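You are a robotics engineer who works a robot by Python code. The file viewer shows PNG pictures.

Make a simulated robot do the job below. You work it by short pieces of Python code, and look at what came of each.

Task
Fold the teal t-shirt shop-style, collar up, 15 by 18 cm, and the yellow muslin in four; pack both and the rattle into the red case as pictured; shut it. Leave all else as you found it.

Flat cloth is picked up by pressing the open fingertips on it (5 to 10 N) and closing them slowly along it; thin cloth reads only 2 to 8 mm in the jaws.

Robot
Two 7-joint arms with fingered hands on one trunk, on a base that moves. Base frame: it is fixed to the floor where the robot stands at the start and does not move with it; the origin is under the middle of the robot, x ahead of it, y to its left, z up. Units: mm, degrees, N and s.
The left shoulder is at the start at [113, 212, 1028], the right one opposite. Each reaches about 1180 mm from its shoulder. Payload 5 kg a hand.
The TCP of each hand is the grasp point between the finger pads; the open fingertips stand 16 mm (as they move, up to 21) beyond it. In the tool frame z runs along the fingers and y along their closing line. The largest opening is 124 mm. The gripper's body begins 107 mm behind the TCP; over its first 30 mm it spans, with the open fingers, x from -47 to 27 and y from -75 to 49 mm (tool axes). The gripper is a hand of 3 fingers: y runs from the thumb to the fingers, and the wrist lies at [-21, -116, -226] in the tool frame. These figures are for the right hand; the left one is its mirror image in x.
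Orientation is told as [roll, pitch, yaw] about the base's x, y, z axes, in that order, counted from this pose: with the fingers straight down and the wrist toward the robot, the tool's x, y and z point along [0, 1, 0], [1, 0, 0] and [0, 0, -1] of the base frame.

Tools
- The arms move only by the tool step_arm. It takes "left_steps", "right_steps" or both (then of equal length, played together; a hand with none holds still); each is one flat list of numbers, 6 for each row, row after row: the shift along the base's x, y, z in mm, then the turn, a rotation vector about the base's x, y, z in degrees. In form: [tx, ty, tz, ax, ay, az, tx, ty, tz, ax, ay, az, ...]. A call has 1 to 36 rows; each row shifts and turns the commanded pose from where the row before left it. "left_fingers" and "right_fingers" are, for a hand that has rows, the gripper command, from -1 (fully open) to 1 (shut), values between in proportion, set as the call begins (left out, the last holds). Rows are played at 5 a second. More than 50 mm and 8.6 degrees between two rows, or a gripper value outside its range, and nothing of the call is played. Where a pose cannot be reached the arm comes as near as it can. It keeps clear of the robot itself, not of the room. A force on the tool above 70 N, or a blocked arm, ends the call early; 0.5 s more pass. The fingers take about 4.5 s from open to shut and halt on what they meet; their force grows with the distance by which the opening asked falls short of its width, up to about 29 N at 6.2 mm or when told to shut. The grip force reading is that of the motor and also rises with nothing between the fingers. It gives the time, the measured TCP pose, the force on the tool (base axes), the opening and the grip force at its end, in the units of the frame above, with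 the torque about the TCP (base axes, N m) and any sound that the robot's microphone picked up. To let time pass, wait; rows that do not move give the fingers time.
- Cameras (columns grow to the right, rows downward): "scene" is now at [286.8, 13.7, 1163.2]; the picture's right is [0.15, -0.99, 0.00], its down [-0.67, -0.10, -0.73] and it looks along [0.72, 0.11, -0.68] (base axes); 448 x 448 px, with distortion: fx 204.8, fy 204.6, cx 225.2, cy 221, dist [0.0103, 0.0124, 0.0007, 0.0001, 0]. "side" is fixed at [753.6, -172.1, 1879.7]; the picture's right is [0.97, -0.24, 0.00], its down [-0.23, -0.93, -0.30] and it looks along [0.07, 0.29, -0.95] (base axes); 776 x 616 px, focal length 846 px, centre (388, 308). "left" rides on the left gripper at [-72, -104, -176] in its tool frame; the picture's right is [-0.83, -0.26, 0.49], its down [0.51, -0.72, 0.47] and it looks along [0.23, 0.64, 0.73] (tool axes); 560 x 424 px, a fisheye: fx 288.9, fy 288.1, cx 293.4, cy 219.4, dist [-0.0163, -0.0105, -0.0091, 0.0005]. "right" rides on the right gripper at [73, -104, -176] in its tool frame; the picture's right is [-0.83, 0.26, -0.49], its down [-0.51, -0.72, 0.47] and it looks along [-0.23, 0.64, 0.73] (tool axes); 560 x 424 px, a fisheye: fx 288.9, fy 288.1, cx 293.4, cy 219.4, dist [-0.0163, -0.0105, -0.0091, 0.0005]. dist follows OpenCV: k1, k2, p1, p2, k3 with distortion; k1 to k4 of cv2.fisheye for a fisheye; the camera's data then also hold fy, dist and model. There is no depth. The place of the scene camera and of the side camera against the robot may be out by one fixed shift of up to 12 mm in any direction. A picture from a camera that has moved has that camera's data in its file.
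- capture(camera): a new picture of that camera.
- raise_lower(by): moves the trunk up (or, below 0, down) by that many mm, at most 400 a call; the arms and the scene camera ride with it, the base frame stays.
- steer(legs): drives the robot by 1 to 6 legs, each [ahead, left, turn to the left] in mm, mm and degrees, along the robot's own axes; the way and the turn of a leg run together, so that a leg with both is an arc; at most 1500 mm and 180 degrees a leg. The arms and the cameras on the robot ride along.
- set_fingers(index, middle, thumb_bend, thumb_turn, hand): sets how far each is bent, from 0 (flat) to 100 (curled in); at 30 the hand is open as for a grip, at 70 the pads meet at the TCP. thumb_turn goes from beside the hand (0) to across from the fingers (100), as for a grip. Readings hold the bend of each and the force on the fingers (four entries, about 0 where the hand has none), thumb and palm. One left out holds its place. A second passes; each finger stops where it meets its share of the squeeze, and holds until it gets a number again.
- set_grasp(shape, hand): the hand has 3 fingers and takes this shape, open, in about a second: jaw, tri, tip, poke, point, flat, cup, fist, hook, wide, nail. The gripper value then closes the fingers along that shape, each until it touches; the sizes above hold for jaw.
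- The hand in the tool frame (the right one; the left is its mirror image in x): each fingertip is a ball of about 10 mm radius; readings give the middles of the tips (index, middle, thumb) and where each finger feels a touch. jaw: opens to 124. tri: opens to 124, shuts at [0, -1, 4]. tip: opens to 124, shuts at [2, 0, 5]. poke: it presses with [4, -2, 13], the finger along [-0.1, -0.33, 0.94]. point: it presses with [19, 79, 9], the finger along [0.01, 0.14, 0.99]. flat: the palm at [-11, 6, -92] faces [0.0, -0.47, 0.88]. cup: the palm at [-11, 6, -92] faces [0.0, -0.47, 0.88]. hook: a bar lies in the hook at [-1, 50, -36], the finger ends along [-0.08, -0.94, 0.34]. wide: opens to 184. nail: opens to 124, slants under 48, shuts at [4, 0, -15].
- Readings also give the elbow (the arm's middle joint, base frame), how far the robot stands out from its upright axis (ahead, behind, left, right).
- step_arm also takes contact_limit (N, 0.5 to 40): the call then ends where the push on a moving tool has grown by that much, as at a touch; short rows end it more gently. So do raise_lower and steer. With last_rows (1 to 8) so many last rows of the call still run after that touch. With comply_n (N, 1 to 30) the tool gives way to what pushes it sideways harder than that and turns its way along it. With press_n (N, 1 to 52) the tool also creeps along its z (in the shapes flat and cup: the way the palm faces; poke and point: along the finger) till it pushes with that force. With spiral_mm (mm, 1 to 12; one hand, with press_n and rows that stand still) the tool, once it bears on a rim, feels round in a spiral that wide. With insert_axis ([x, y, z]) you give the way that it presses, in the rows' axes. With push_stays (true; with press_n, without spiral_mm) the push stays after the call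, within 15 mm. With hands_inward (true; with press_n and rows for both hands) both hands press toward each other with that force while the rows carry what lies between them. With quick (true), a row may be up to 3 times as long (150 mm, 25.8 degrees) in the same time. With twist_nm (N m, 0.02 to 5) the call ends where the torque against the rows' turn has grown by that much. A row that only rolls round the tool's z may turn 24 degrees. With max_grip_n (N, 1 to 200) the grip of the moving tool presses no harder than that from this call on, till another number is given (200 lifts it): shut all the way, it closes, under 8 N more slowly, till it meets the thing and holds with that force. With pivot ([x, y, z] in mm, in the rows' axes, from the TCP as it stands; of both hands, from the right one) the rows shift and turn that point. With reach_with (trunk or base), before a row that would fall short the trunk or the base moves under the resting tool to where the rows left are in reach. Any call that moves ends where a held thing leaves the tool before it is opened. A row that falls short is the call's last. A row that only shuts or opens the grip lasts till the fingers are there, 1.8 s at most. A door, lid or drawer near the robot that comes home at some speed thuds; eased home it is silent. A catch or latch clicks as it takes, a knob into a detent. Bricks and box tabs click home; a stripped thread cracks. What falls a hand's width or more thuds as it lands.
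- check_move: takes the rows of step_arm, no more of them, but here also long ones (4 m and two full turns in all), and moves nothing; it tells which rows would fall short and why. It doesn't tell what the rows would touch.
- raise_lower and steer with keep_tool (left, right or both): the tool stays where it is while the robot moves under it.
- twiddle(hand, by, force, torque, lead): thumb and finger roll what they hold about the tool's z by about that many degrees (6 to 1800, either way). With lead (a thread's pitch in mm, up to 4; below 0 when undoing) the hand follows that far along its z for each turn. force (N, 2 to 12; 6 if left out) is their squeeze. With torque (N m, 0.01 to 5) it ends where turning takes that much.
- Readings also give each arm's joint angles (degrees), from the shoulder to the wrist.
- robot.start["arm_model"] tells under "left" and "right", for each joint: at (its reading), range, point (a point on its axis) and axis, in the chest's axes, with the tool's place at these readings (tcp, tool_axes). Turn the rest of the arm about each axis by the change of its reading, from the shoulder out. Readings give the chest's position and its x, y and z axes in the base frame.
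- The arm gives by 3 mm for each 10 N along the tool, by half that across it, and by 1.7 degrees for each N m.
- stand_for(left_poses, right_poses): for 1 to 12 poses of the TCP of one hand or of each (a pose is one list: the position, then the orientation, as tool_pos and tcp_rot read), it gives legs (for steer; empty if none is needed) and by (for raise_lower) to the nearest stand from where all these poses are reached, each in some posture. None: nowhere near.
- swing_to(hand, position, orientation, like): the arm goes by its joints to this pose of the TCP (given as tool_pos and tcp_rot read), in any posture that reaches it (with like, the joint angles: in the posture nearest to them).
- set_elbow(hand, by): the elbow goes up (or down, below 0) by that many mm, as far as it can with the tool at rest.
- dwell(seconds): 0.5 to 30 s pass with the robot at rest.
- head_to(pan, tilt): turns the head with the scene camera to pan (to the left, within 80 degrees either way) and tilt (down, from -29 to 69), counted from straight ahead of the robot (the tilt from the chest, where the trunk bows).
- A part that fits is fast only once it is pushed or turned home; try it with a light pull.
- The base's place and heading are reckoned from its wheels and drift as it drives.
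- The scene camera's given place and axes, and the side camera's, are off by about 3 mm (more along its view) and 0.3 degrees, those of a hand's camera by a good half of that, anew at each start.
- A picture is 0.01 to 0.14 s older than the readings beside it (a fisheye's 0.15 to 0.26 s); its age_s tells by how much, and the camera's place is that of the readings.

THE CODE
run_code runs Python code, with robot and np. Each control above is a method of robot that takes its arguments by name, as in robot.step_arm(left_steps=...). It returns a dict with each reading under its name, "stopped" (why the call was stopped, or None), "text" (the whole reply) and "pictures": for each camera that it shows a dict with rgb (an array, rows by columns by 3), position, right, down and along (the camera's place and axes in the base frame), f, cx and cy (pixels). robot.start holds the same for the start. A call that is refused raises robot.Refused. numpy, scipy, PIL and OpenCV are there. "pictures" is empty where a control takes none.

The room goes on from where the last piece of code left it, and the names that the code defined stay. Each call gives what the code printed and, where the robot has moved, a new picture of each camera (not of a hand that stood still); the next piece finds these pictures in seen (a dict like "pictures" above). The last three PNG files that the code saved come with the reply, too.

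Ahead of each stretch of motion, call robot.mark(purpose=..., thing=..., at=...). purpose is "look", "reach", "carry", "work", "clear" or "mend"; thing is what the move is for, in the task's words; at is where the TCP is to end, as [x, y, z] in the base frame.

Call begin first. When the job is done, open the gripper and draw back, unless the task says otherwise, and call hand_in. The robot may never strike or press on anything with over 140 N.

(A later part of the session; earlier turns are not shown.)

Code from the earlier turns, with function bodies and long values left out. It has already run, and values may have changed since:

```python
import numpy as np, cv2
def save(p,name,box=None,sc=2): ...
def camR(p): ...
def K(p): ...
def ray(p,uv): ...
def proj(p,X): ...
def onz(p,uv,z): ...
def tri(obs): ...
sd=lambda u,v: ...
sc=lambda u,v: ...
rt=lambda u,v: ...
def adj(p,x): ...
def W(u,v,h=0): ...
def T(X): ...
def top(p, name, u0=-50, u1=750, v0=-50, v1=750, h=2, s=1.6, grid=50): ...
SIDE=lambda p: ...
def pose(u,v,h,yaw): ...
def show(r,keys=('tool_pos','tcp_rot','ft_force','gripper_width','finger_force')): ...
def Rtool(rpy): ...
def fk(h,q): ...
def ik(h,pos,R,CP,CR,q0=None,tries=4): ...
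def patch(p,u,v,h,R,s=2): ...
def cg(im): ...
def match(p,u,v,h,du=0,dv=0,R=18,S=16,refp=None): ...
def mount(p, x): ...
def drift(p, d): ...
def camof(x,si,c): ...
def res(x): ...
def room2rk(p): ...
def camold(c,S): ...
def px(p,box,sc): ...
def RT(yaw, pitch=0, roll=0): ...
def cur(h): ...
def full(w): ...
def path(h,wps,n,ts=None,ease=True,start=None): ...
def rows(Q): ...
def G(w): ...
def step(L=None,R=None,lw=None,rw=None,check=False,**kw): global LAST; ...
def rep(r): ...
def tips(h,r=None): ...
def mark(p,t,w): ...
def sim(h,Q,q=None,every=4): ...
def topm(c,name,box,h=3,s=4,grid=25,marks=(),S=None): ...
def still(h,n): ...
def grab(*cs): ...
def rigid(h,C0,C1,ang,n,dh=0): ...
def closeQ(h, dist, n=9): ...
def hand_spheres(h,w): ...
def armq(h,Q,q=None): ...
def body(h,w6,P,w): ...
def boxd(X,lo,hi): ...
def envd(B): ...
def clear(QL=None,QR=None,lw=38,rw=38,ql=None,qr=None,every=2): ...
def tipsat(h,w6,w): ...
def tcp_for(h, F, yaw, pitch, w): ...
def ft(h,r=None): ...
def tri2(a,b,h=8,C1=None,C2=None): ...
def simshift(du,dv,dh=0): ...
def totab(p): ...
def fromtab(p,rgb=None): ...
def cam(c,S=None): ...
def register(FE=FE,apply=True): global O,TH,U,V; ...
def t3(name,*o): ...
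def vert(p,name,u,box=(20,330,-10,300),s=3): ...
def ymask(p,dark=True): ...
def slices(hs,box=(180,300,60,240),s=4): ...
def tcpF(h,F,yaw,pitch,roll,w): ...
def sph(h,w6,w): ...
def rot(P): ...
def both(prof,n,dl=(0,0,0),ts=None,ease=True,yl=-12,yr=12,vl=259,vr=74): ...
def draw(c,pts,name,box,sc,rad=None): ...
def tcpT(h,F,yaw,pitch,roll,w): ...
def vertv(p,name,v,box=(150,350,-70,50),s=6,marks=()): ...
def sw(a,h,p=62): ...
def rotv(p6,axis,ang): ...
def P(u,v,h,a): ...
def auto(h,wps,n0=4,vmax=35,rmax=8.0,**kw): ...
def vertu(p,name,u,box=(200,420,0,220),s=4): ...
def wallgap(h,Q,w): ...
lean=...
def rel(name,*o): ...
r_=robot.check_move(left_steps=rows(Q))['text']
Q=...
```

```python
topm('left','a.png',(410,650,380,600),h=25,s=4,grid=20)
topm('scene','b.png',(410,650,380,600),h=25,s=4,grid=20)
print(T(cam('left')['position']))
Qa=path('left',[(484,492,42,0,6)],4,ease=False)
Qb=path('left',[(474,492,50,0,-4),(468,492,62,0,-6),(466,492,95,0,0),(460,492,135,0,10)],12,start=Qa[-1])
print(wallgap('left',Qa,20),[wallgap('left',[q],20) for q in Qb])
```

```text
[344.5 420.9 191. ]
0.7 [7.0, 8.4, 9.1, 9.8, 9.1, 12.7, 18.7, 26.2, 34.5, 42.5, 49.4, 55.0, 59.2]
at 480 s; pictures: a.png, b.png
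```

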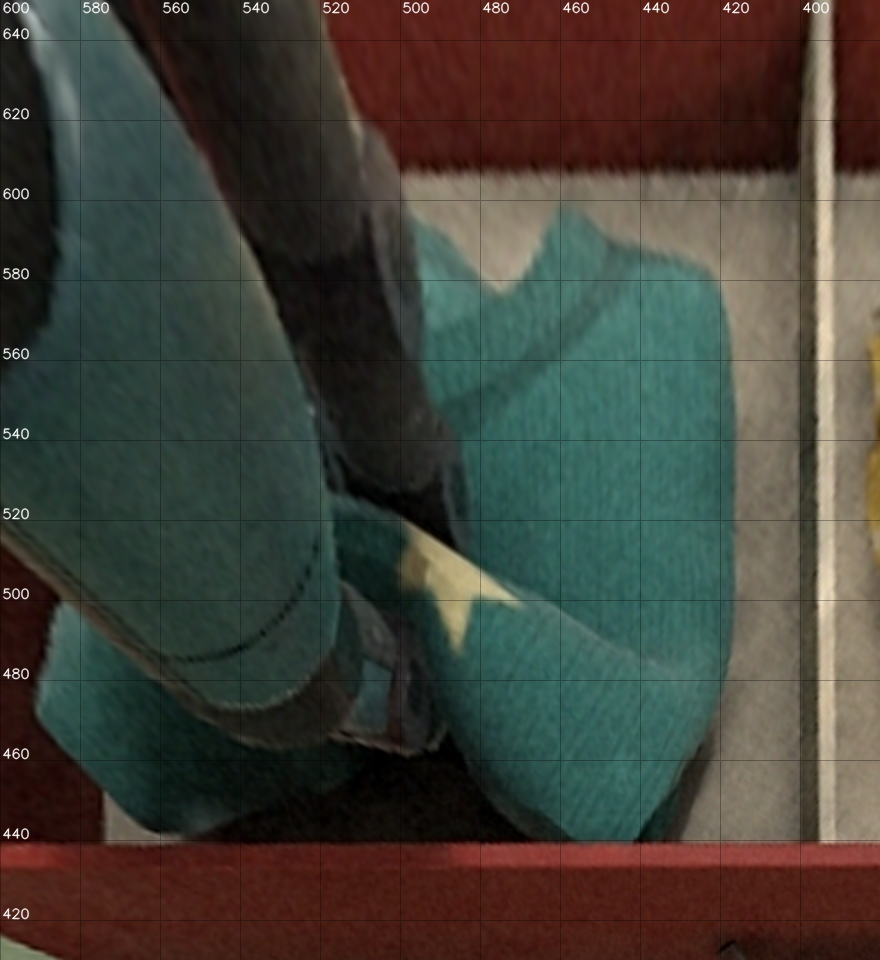

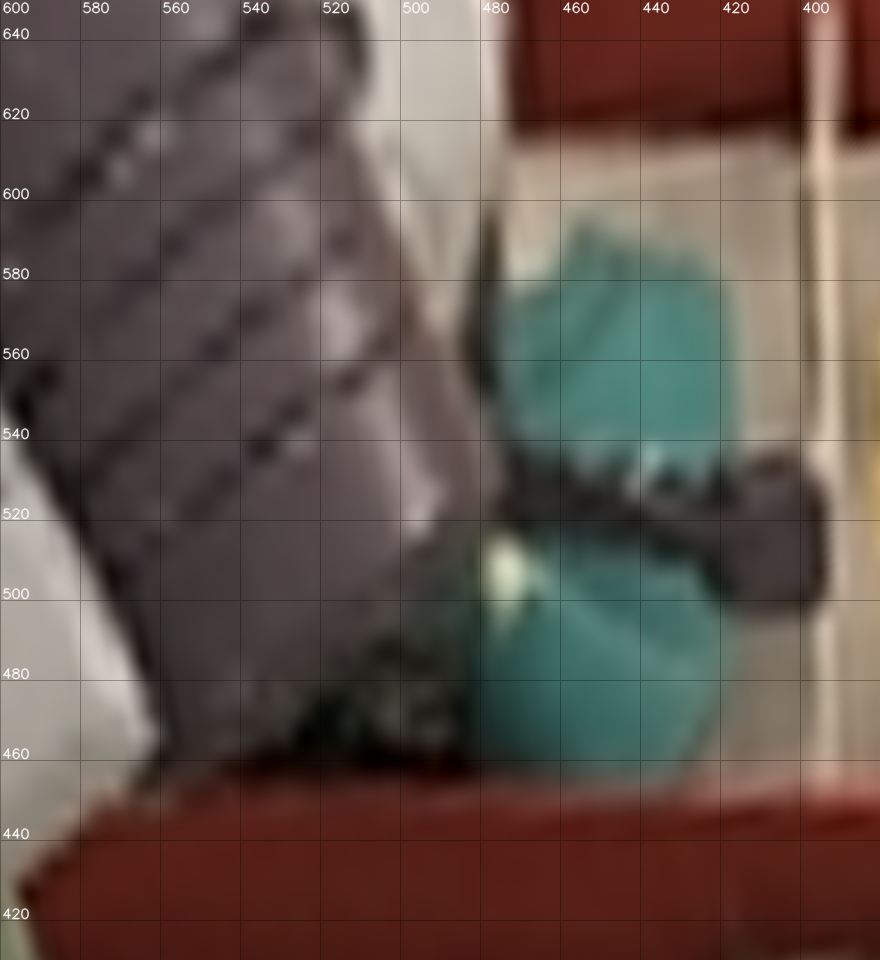

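```python
Qa=path('left',[(488,492,42,0,7)],5,ease=False)
Qb=path('left',[(484,492,58,0,3),(470,492,72,0,-2),(456,492,88,0,-2),(446,492,140,0,10)],13,start=Qa[-1])
g=[wallgap('left',[q],22*i/5) for i,q in enumerate(Qa)]+[wallgap('left',[q],22) for q in Qb]; print(g)
if min(g)>3:
    mark('clear','teal t-shirt',(446,492,140))
    step(Qa,None,lw=22)
    step(Qb,None)
    grab('left','side','scene','right')
    save(cam('left'),'a.png',(180,150,480,424),4)
    topm('left','b.png',(410,650,380,600),h=25,s=4,grid=20)
    save(cam('scene'),'c.png',(190,170,290,270),10)
```

```text
[6.2, 6.9, 7.6, 8.3, 8.5, 8.8, 8.8, 12.3, 15.1, 17.1, 17.8, 16.6, 14.5, 20.7, 29.4, 37.9, 45.6, 52.2, 57.5, 61.5]
t 481.7 stopped None {}
  left [488.1 491.5  41.8   0.1   7.   -0.1] F [0.0, 0.1, -0.2] w 23.0 gf 9.6 ff [0.0, 0.0, 0.0, 0.1, 0.0, 0.0]
  right [468.   65.1 130.2  98.4  -1.6  -9.7] F [0.0, 0.2, 0.2] w 40.5 gf 0.0 ff [0.0, 0.0, 0.1, 0.0, 0.0, 0.0]
t 483.8 stopped stopped in row 9 (left hand): the held thing left the tool; the commanded pose is now the measured one {}
  left [451.6 491.1 103.2   0.   -0.7  -0.1] F [0.2, 0.1, -1.2] w 19.4 gf 0.0 ff [0.0, 0.1, 0.0, 0.0, 0.0, 0.0]
  right [468.   65.  130.2  98.4  -1.6  -9.7] F [-0.2, 0.2, -0.1] w 40.5 gf 0.0 ff [0.0, 0.0, 0.0, 0.1, 0.1, 0.0]
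at 484 s; pictures: scene, left, side, a.png, b.png, c.png
```

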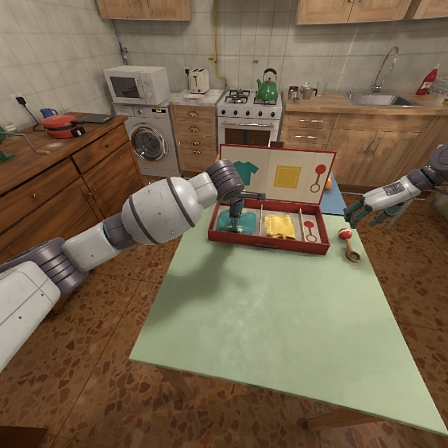

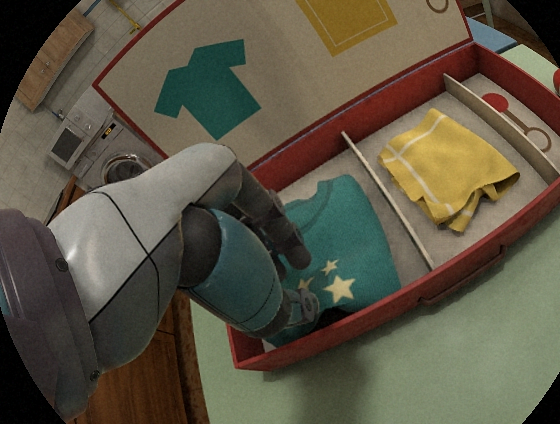

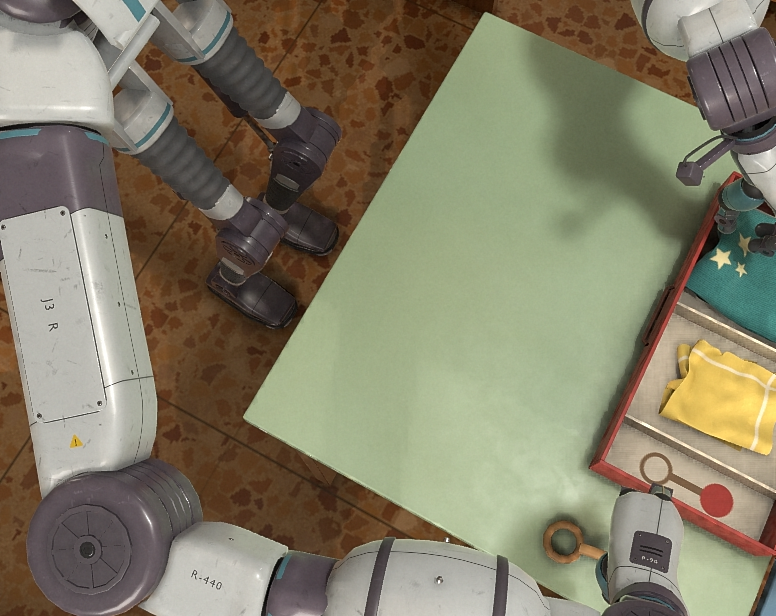

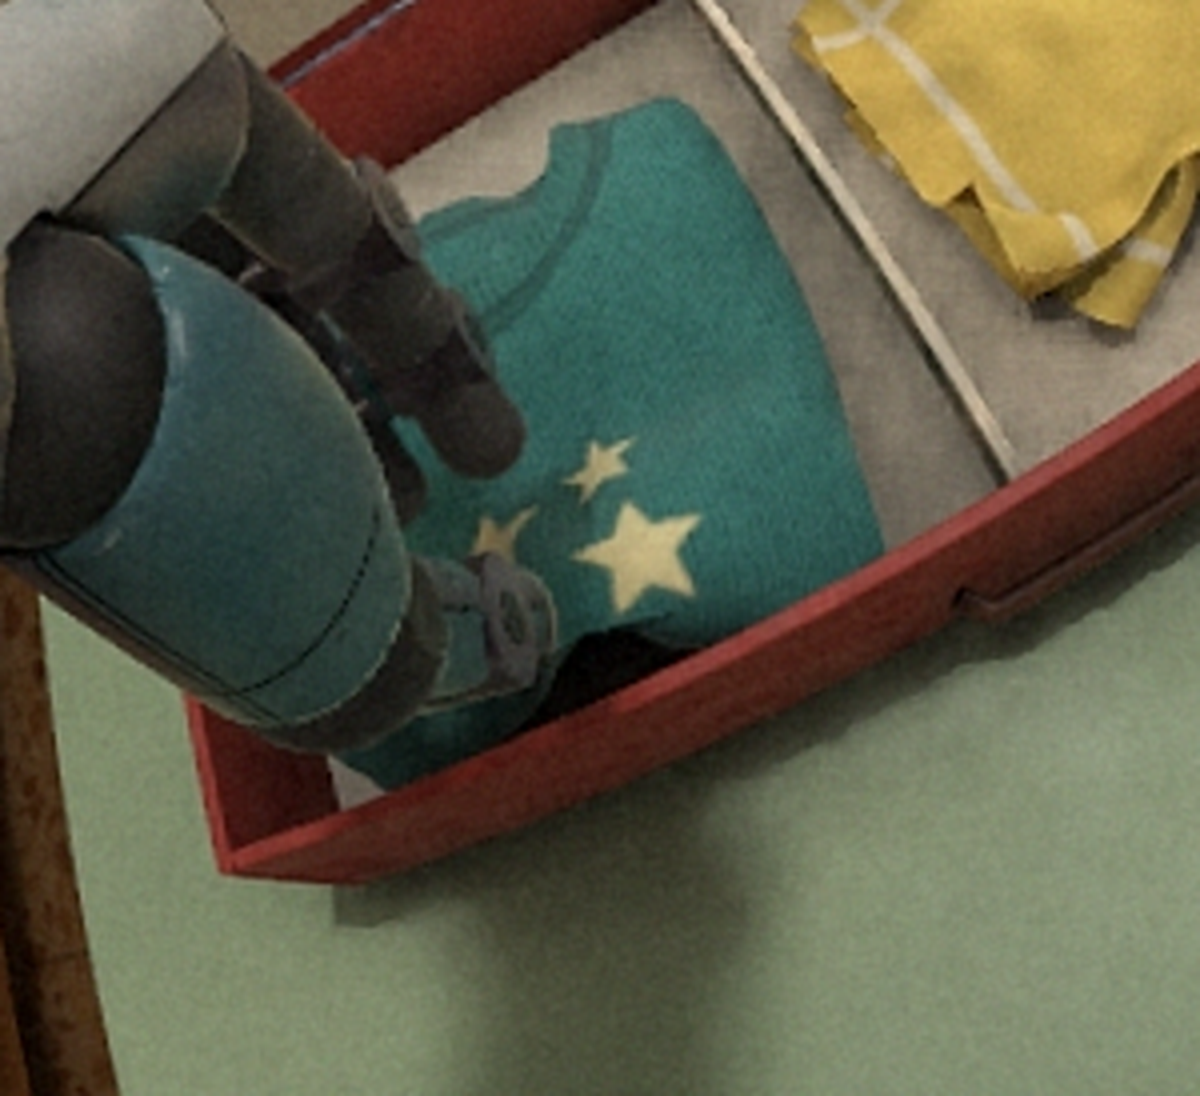

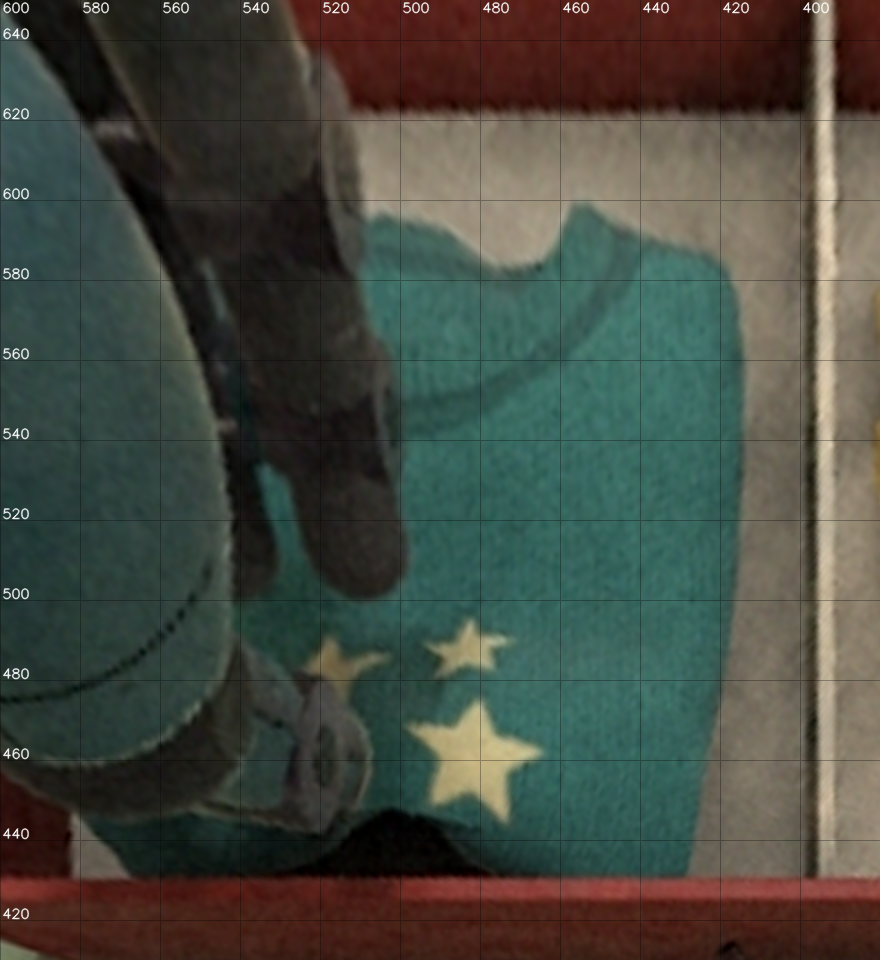

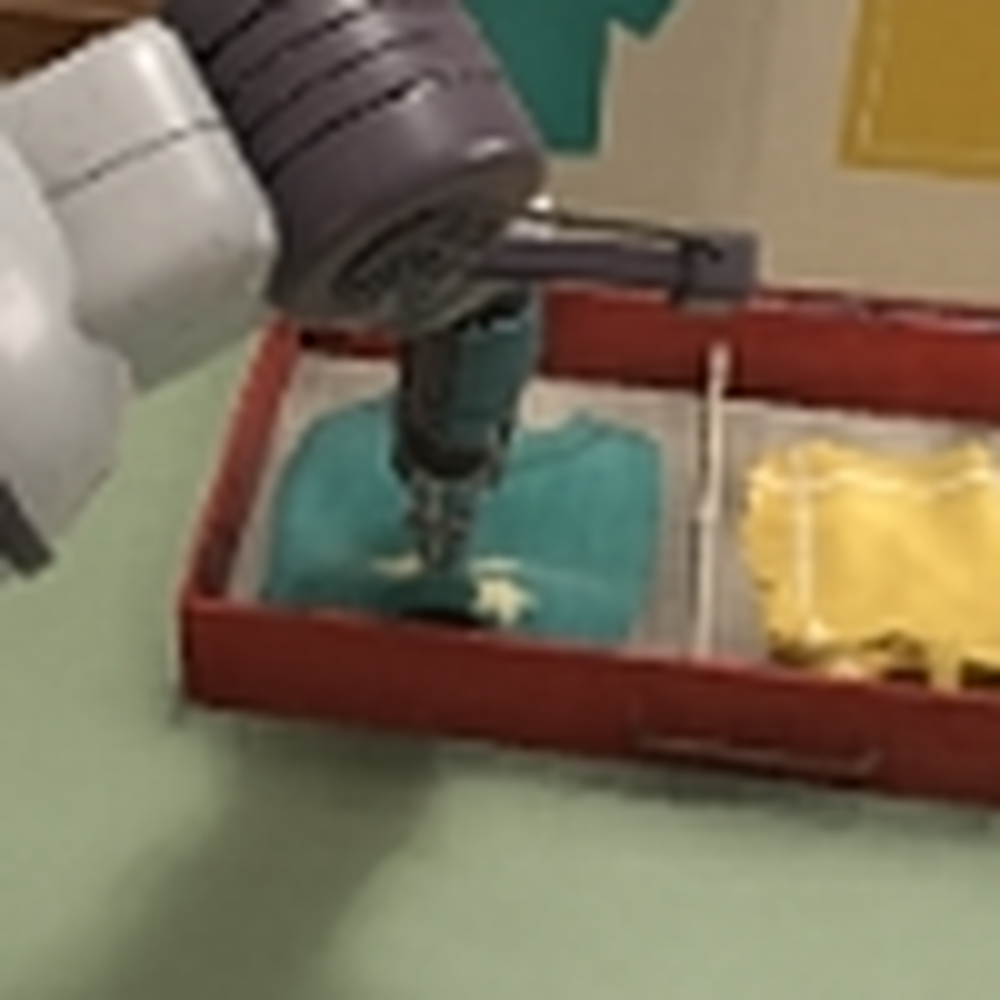

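```python
l=px(cam('left'),(180,150,480,424),4); s=px(cam('scene'),(190,170,290,270),10)
save(cam('side'),'a.png',(670,170,776,350),7); d=px(cam('side'),(670,170,776,350),7)
sd=lambda u,v:(cam('side'),(u,v))
t3('big star',l(643,555),sd(721.5,259))
t3('small star',l(603,465),sd(741,270))
t3('collar tip',l(553,123),s(583,412))
t3('shoulder',l(675,98),s(655,440))
save(cam('right'),'b.png',(280,70,400,190),8)
```

```text
big star [455. 478.  36.] [array([0.3, 0.1]), array([0.2, 0. ])]
small star [485. 481.  29.] [array([0.7, 0.2]), array([ 0.5, -0.2])]
collar tip [607. 454.  16.] [array([2. , 0.3]), array([-0.4, -0.4])]
shoulder [591. 419.  16.] [array([-0.2,  0.1]), array([0., 0.])]
at 484 s; pictures: a.png, b.png
```

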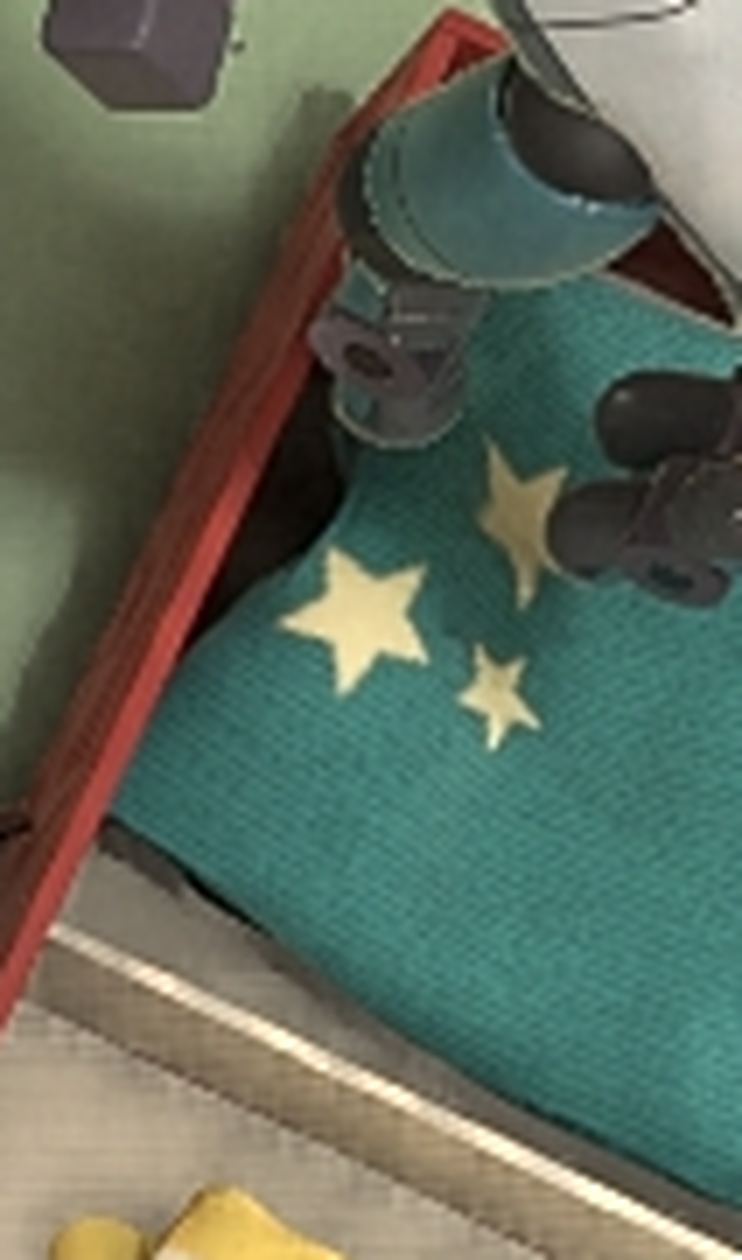

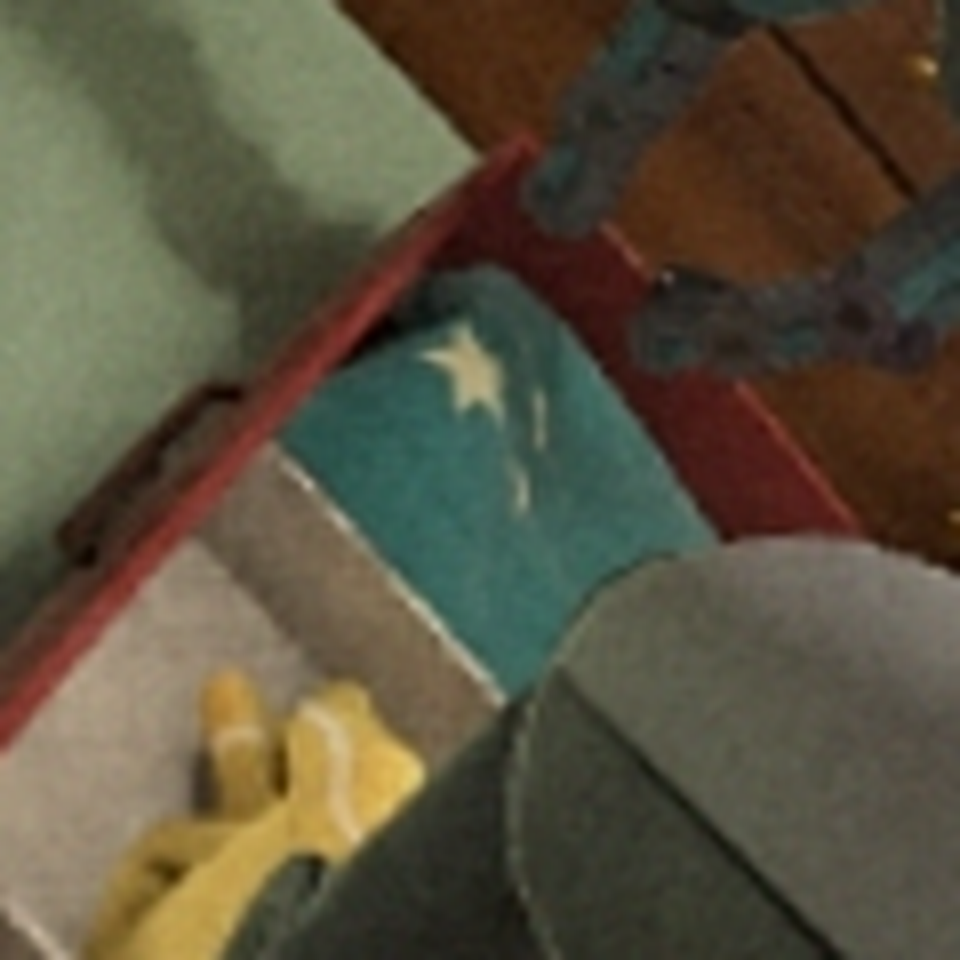

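```python
Q=auto('left',[(455,520,140,-4,0),(465,600,160,-12,0)],n0=8)
clear(Q,None,20,40)
mark('clear','teal t-shirt',(465,600,160))
step(Q,None)
grab('left','side','scene','right')
topm('left','a.png',(410,650,380,610),h=20,s=5,grid=20)
topm('scene','b.png',(410,650,380,610),h=20,s=5,grid=20)
save(cam('left'),'c.png',(270,130,500,360),5)
```

```text
{'hands': (281, (17, 4), 0), 'Lwalls': (33, 10, 0)}
t 485.9 stopped None {}
  left [464.5 600.2 159.7 -11.8   0.1   0.1] F [0.4, 0.0, -0.7] w 19.6 gf 0.1 ff [0.0, 0.0, 0.0, 0.0, 0.0, 0.0]
  right [468.   65.1 130.1  98.4  -1.6  -9.7] F [-0.5, 0.4, 0.0] w 40.5 gf 0.0 ff [0.0, 0.0, 0.0, 0.1, 0.0, 0.0]
at 486 s; pictures: scene, left, side, a.png, b.png, c.png
```

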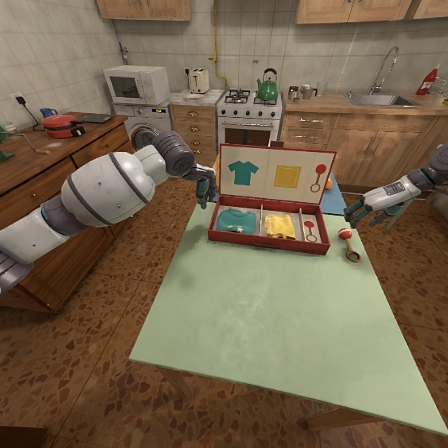

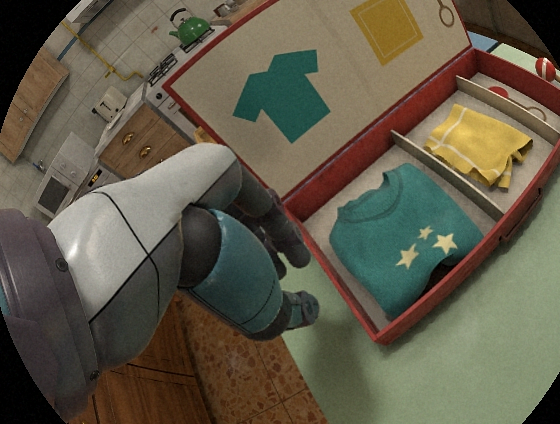

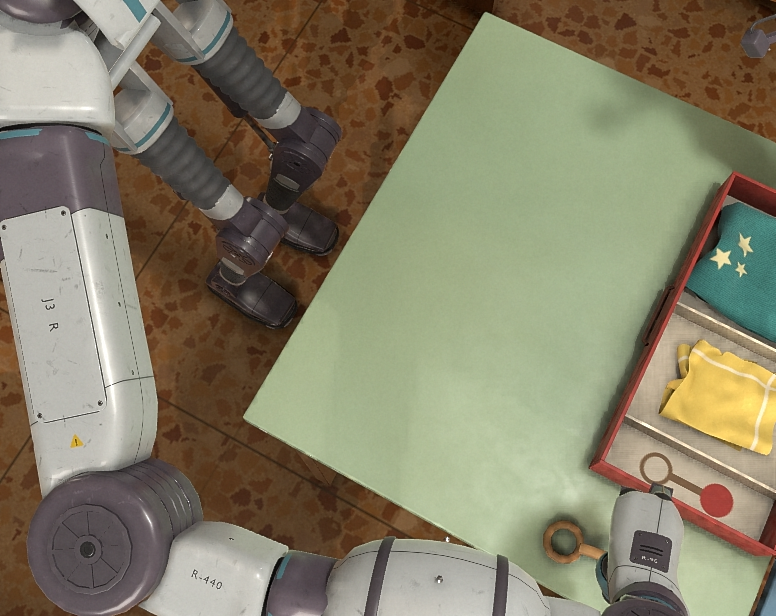

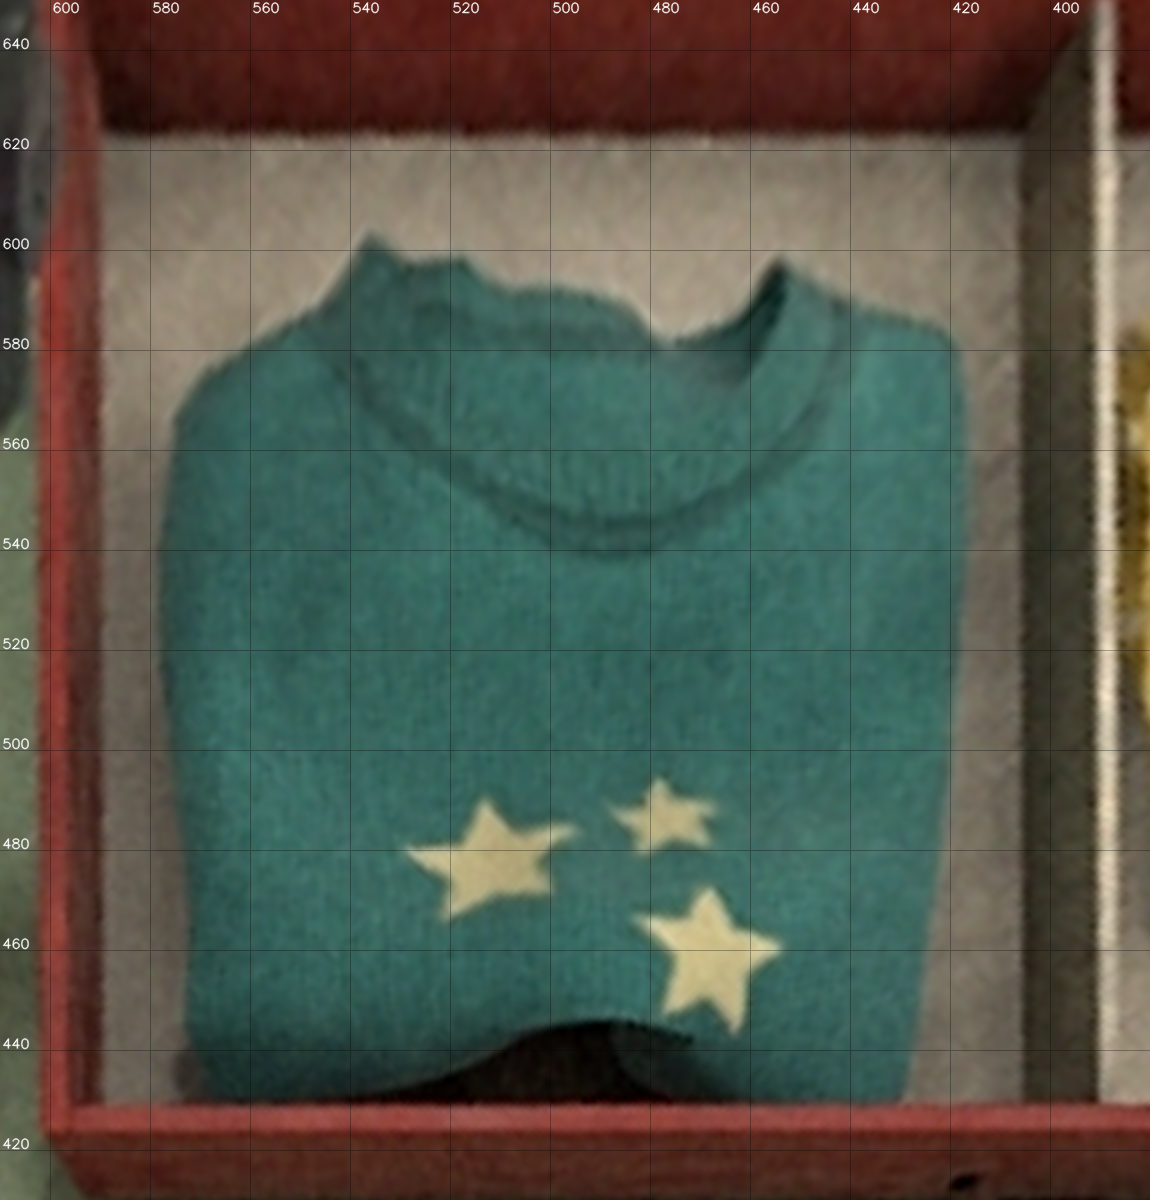

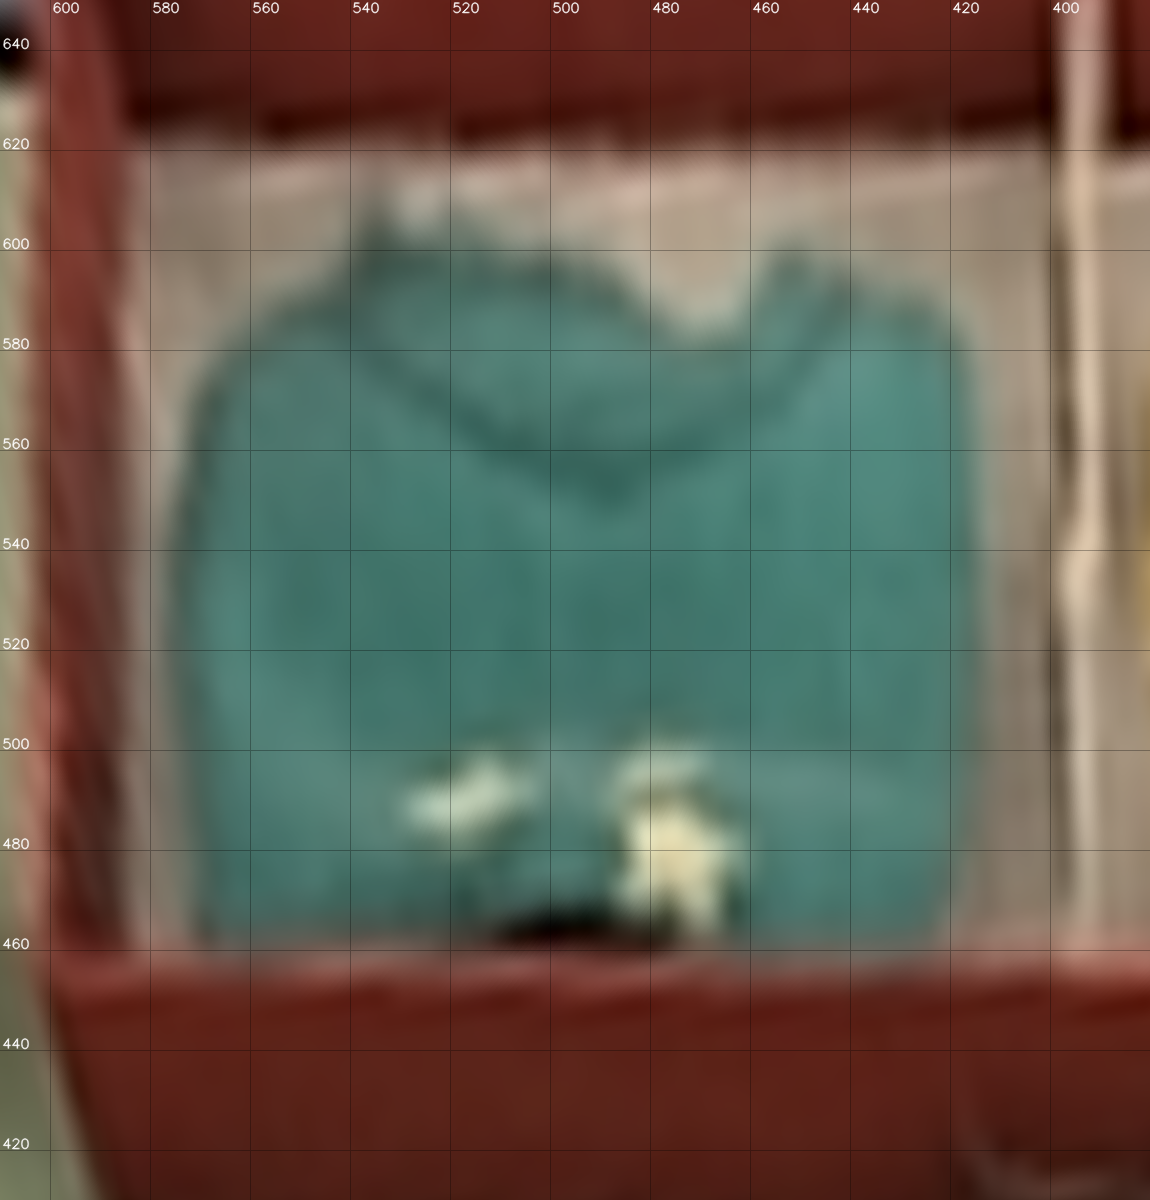

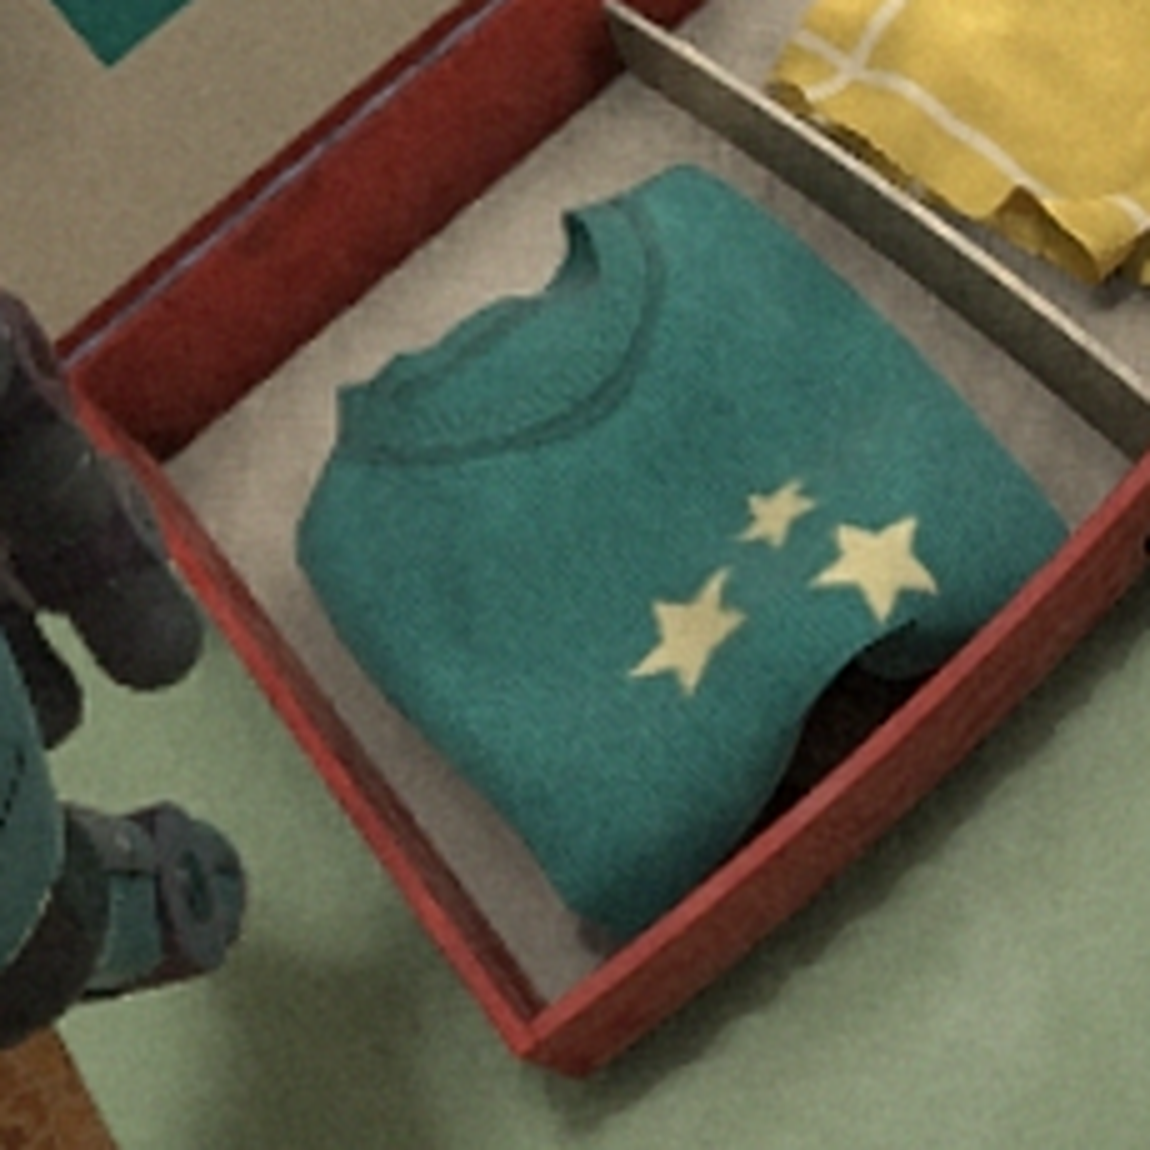

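```python
topm('right','a.png',(390,560,10,130),h=15,s=6,grid=10)
r=lambda u,v:(cam('right'),(u,v)); s=lambda u,v:(cam('scene'),(u,v))
save(cam('right'),'b.png',(150,240,300,350),8)
topm('right','c.png',(400,650,140,260),h=58,s=4,grid=10)
print(T(cam('right')['position']))
```

```text
[384.4 -49.6 296.3]
at 486 s; pictures: a.png, b.png, c.png
```

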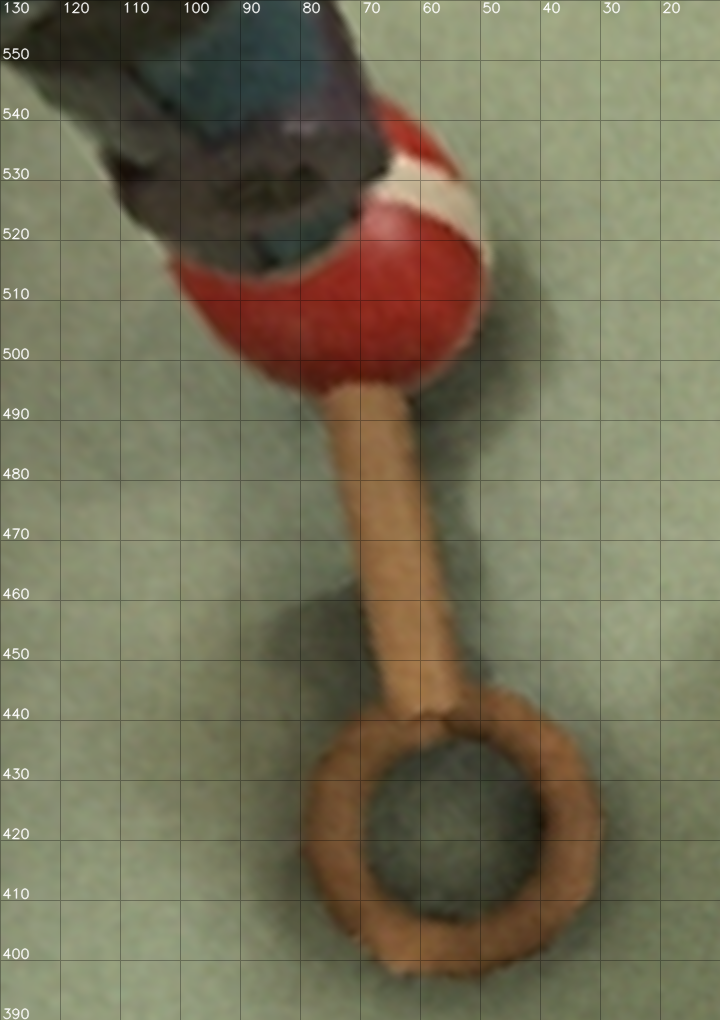

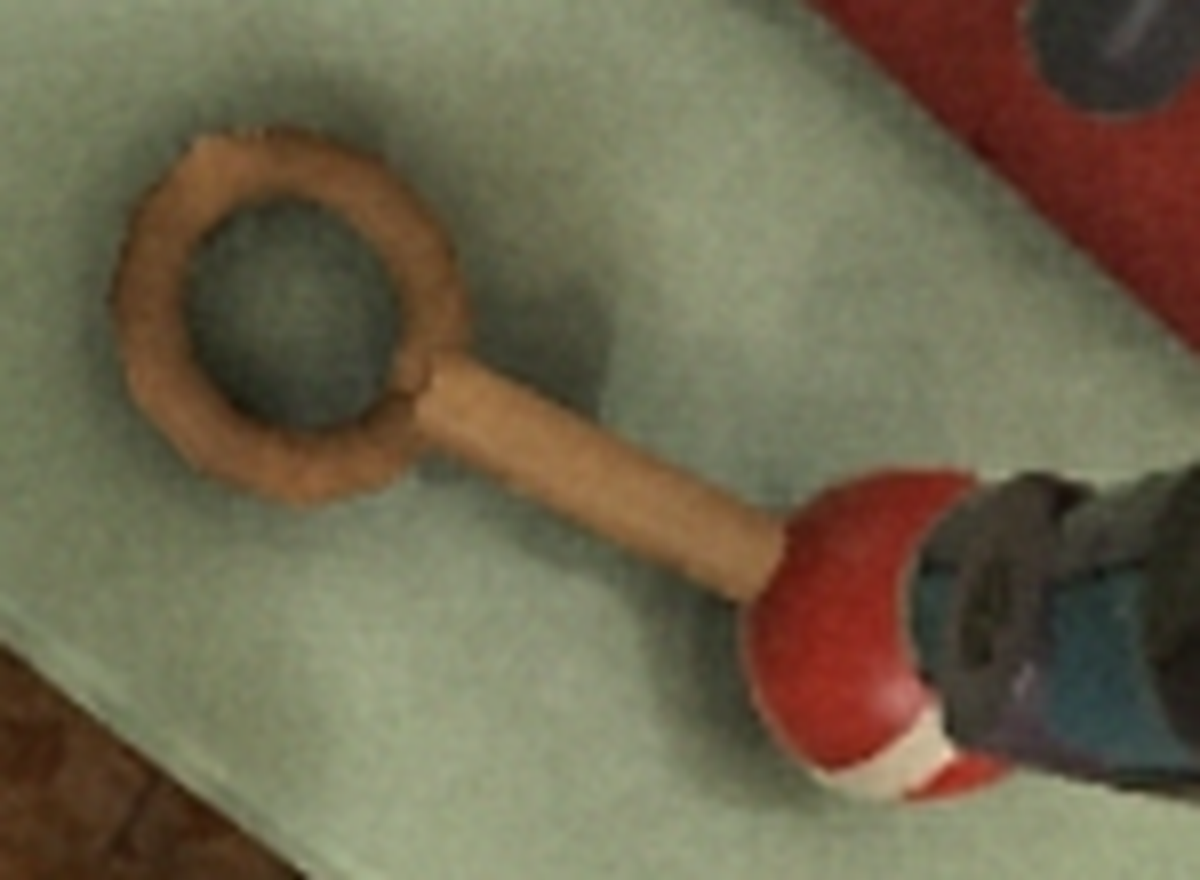

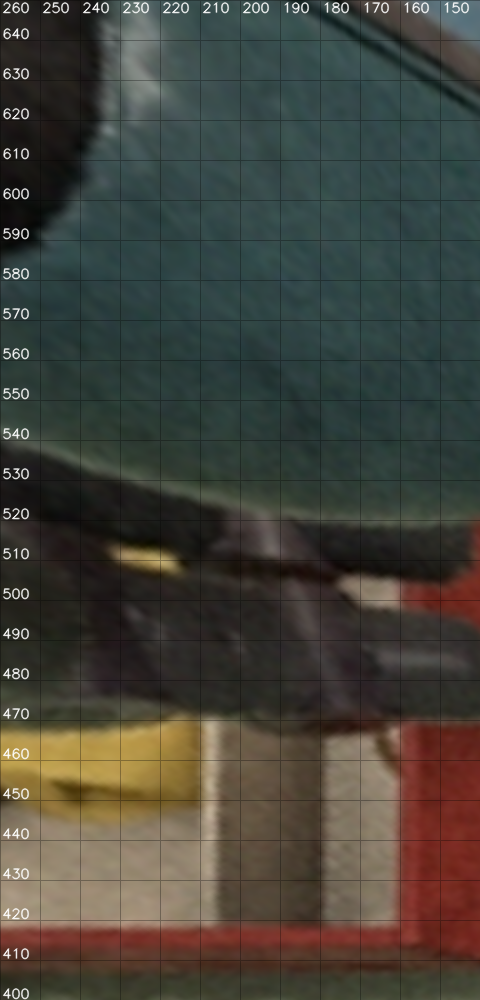

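```python
Gp=np.array(lean(464.5,62.3,23,98,0,-10)); Rg=RT(*Gp[3:])
ballT=Rg.inv().apply(W(514,68.5,28)-W(*Gp[:3])); ringT=Rg.inv().apply(W(422.5,56.5,11.5)-W(*Gp[:3]))
def obj(p): 
    p=full(p); R=RT(*p[3:]); return T(W(*p[:3])+R.apply(ballT)),T(W(*p[:3])+R.apply(ringT))
res=[]
for pit in (0,-4,-8,-12):
  for v in (197,200,203):
    for a in range(6,34,2):
        p=np.array(lean(503,v,60,90,pit,a)); b,rg_=obj(p); p[2]+=34-b[2]
        g=wallgap('right',[p],17)
        if g>1.5:
            b,rg_=obj(p); A=armq('right',[p]*3); e=envd(body('right',p,A[-1][1],17))
            print(pit,v,a,'H %.0f'%p[2],'gap',g,'ball',b.round(),'ring',rg_.round(),'lid',e['lid'],'ik %.1f'%A[-1][2]); break
```

```text
0 197 32 H 64 gap 2.2 ball [543. 196.  34.] ring [464. 197.  83.] lid (15, 20) ik 3.8
0 200 28 H 61 gap 2.1 ball [545. 199.  34.] ring [462. 200.  78.] lid (17, 20) ik 0.0
0 203 32 H 64 gap 2.1 ball [543. 202.  34.] ring [464. 203.  83.] lid (9, 20) ik 3.2
-4 197 28 H 61 gap 2.0 ball [545. 196.  34.] ring [462. 197.  78.] lid (5, 20) ik 0.0
-4 200 30 H 62 gap 2.3 ball [544. 199.  34.] ring [463. 200.  80.] lid (-2, 20) ik 0.0
-8 197 30 H 62 gap 2.3 ball [545. 196.  34.] ring [463. 197.  80.] lid (-14, 20) ik 0.0
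-8 200 32 H 63 gap 2.0 ball [544. 199.  34.] ring [464. 200.  83.] lid (-18, 20) ik 4.1
-12 197 32 H 63 gap 2.1 ball [544. 195.  34.] ring [464. 196.  83.] lid (-28, 20) ik 4.5
at 486 s; pictures: none, as the robot has not moved
```

```python
Gp=np.array(lean(462,62,23.5,98,0,-20)); Rg=RT(*Gp[3:])
ballT=Rg.inv().apply(W(514,68.5,28)-W(*Gp[:3])); ringT=Rg.inv().apply(W(422.5,56.5,11.5)-W(*Gp[:3]))
print(tipsat('right',Gp,12).round(1))
for pit in (0,-4):
  for v in (197,200,203):
    for a in range(6,34,2):
        p=np.array(lean(525,v,60,90,pit,a)); b,rg_=obj(p); p[2]+=34-b[2]
        g=wallgap('right',[p],17)
        if g>1.5:
            b,rg_=obj(p); A=armq('right',[p]*3); e=envd(body('right',p,A[-1][1],17))
            print(pit,v,a,'H %.0f'%p[2],'gap',g,'ball',b.round(),'ring',rg_.round(),'lid',e['lid'],'ik %.1f'%A[-1][2]); break
QR=path('right',[lean(458,62,70,98,0,-20),lean(460,62,42,98,0,-20)],10)
QL=path('left',[(300,660,170,-30,10)],10)
clear(QL,QR,20,34)
r_=robot.check_move(left_steps=rows(QL),right_steps=rows(QR))['text']; print(r_[:100])
if 'every row' in r_:
    mark('reach','rattle',tuple(Gp[:3]))
    step(QL,QR,rw=34)
    grab('right','left')
    topm('right','a.png',(390,560,10,130),h=18,s=6,grid=10)
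    save(cam('right'),'b.png',(160,180,360,380),5)
```

```text
[[452.9  76.6  15.9]
 [476.2  80.1  24.4]
 [465.1  46.2  21.4]]
0 197 18 H 63 gap 2.1 ball [569. 196.  34.] ring [486. 197.  78.] lid (29, 20) ik 0.0
0 200 12 H 58 gap 1.6 ball [572. 199.  34.] ring [485. 200.  69.] lid (43, 20) ik 0.0
0 203 14 H 59 gap 2.0 ball [571. 202.  34.] ring [485. 203.  72.] lid (35, 20) ik 0.0
-4 197 14 H 59 gap 1.8 ball [571. 195.  34.] ring [485. 197.  72.] lid (29, 20) ik 0.0
-4 200 12 H 58 gap 2.1 ball [572. 198.  34.] ring [485. 200.  69.] lid (33, 20) ik 0.0
-4 203 16 H 61 gap 2.0 ball [570. 201.  34.] ring [486. 203.  75.] lid (19, 20) ik 0.0
{'hands': (418, (17, 4), 0), 'Rwalls': (30, 2, 10)}
every row is in reach
left fingertips at the last pose, as now bent (base frame): [[1278.0, 310.0, 9
t 488.4 stopped None {}
  left [300.  659.8 170.  -30.3   9.7  -0.1] F [0.2, 0.2, -0.6] w 19.6 gf 0.0 ff [0.1, 0.0, 0.0, 0.0, 0.1, 0.0]
  right [459.4  62.1  42.   97.5  -2.9 -19.7] F [-0.3, 0.1, 0.0] w 32.5 gf 0.1 ff [0.0, 0.0, 0.1, 0.1, 0.0, 0.0]
at 488 s; pictures: scene, right, left, side, a.png, b.png
```

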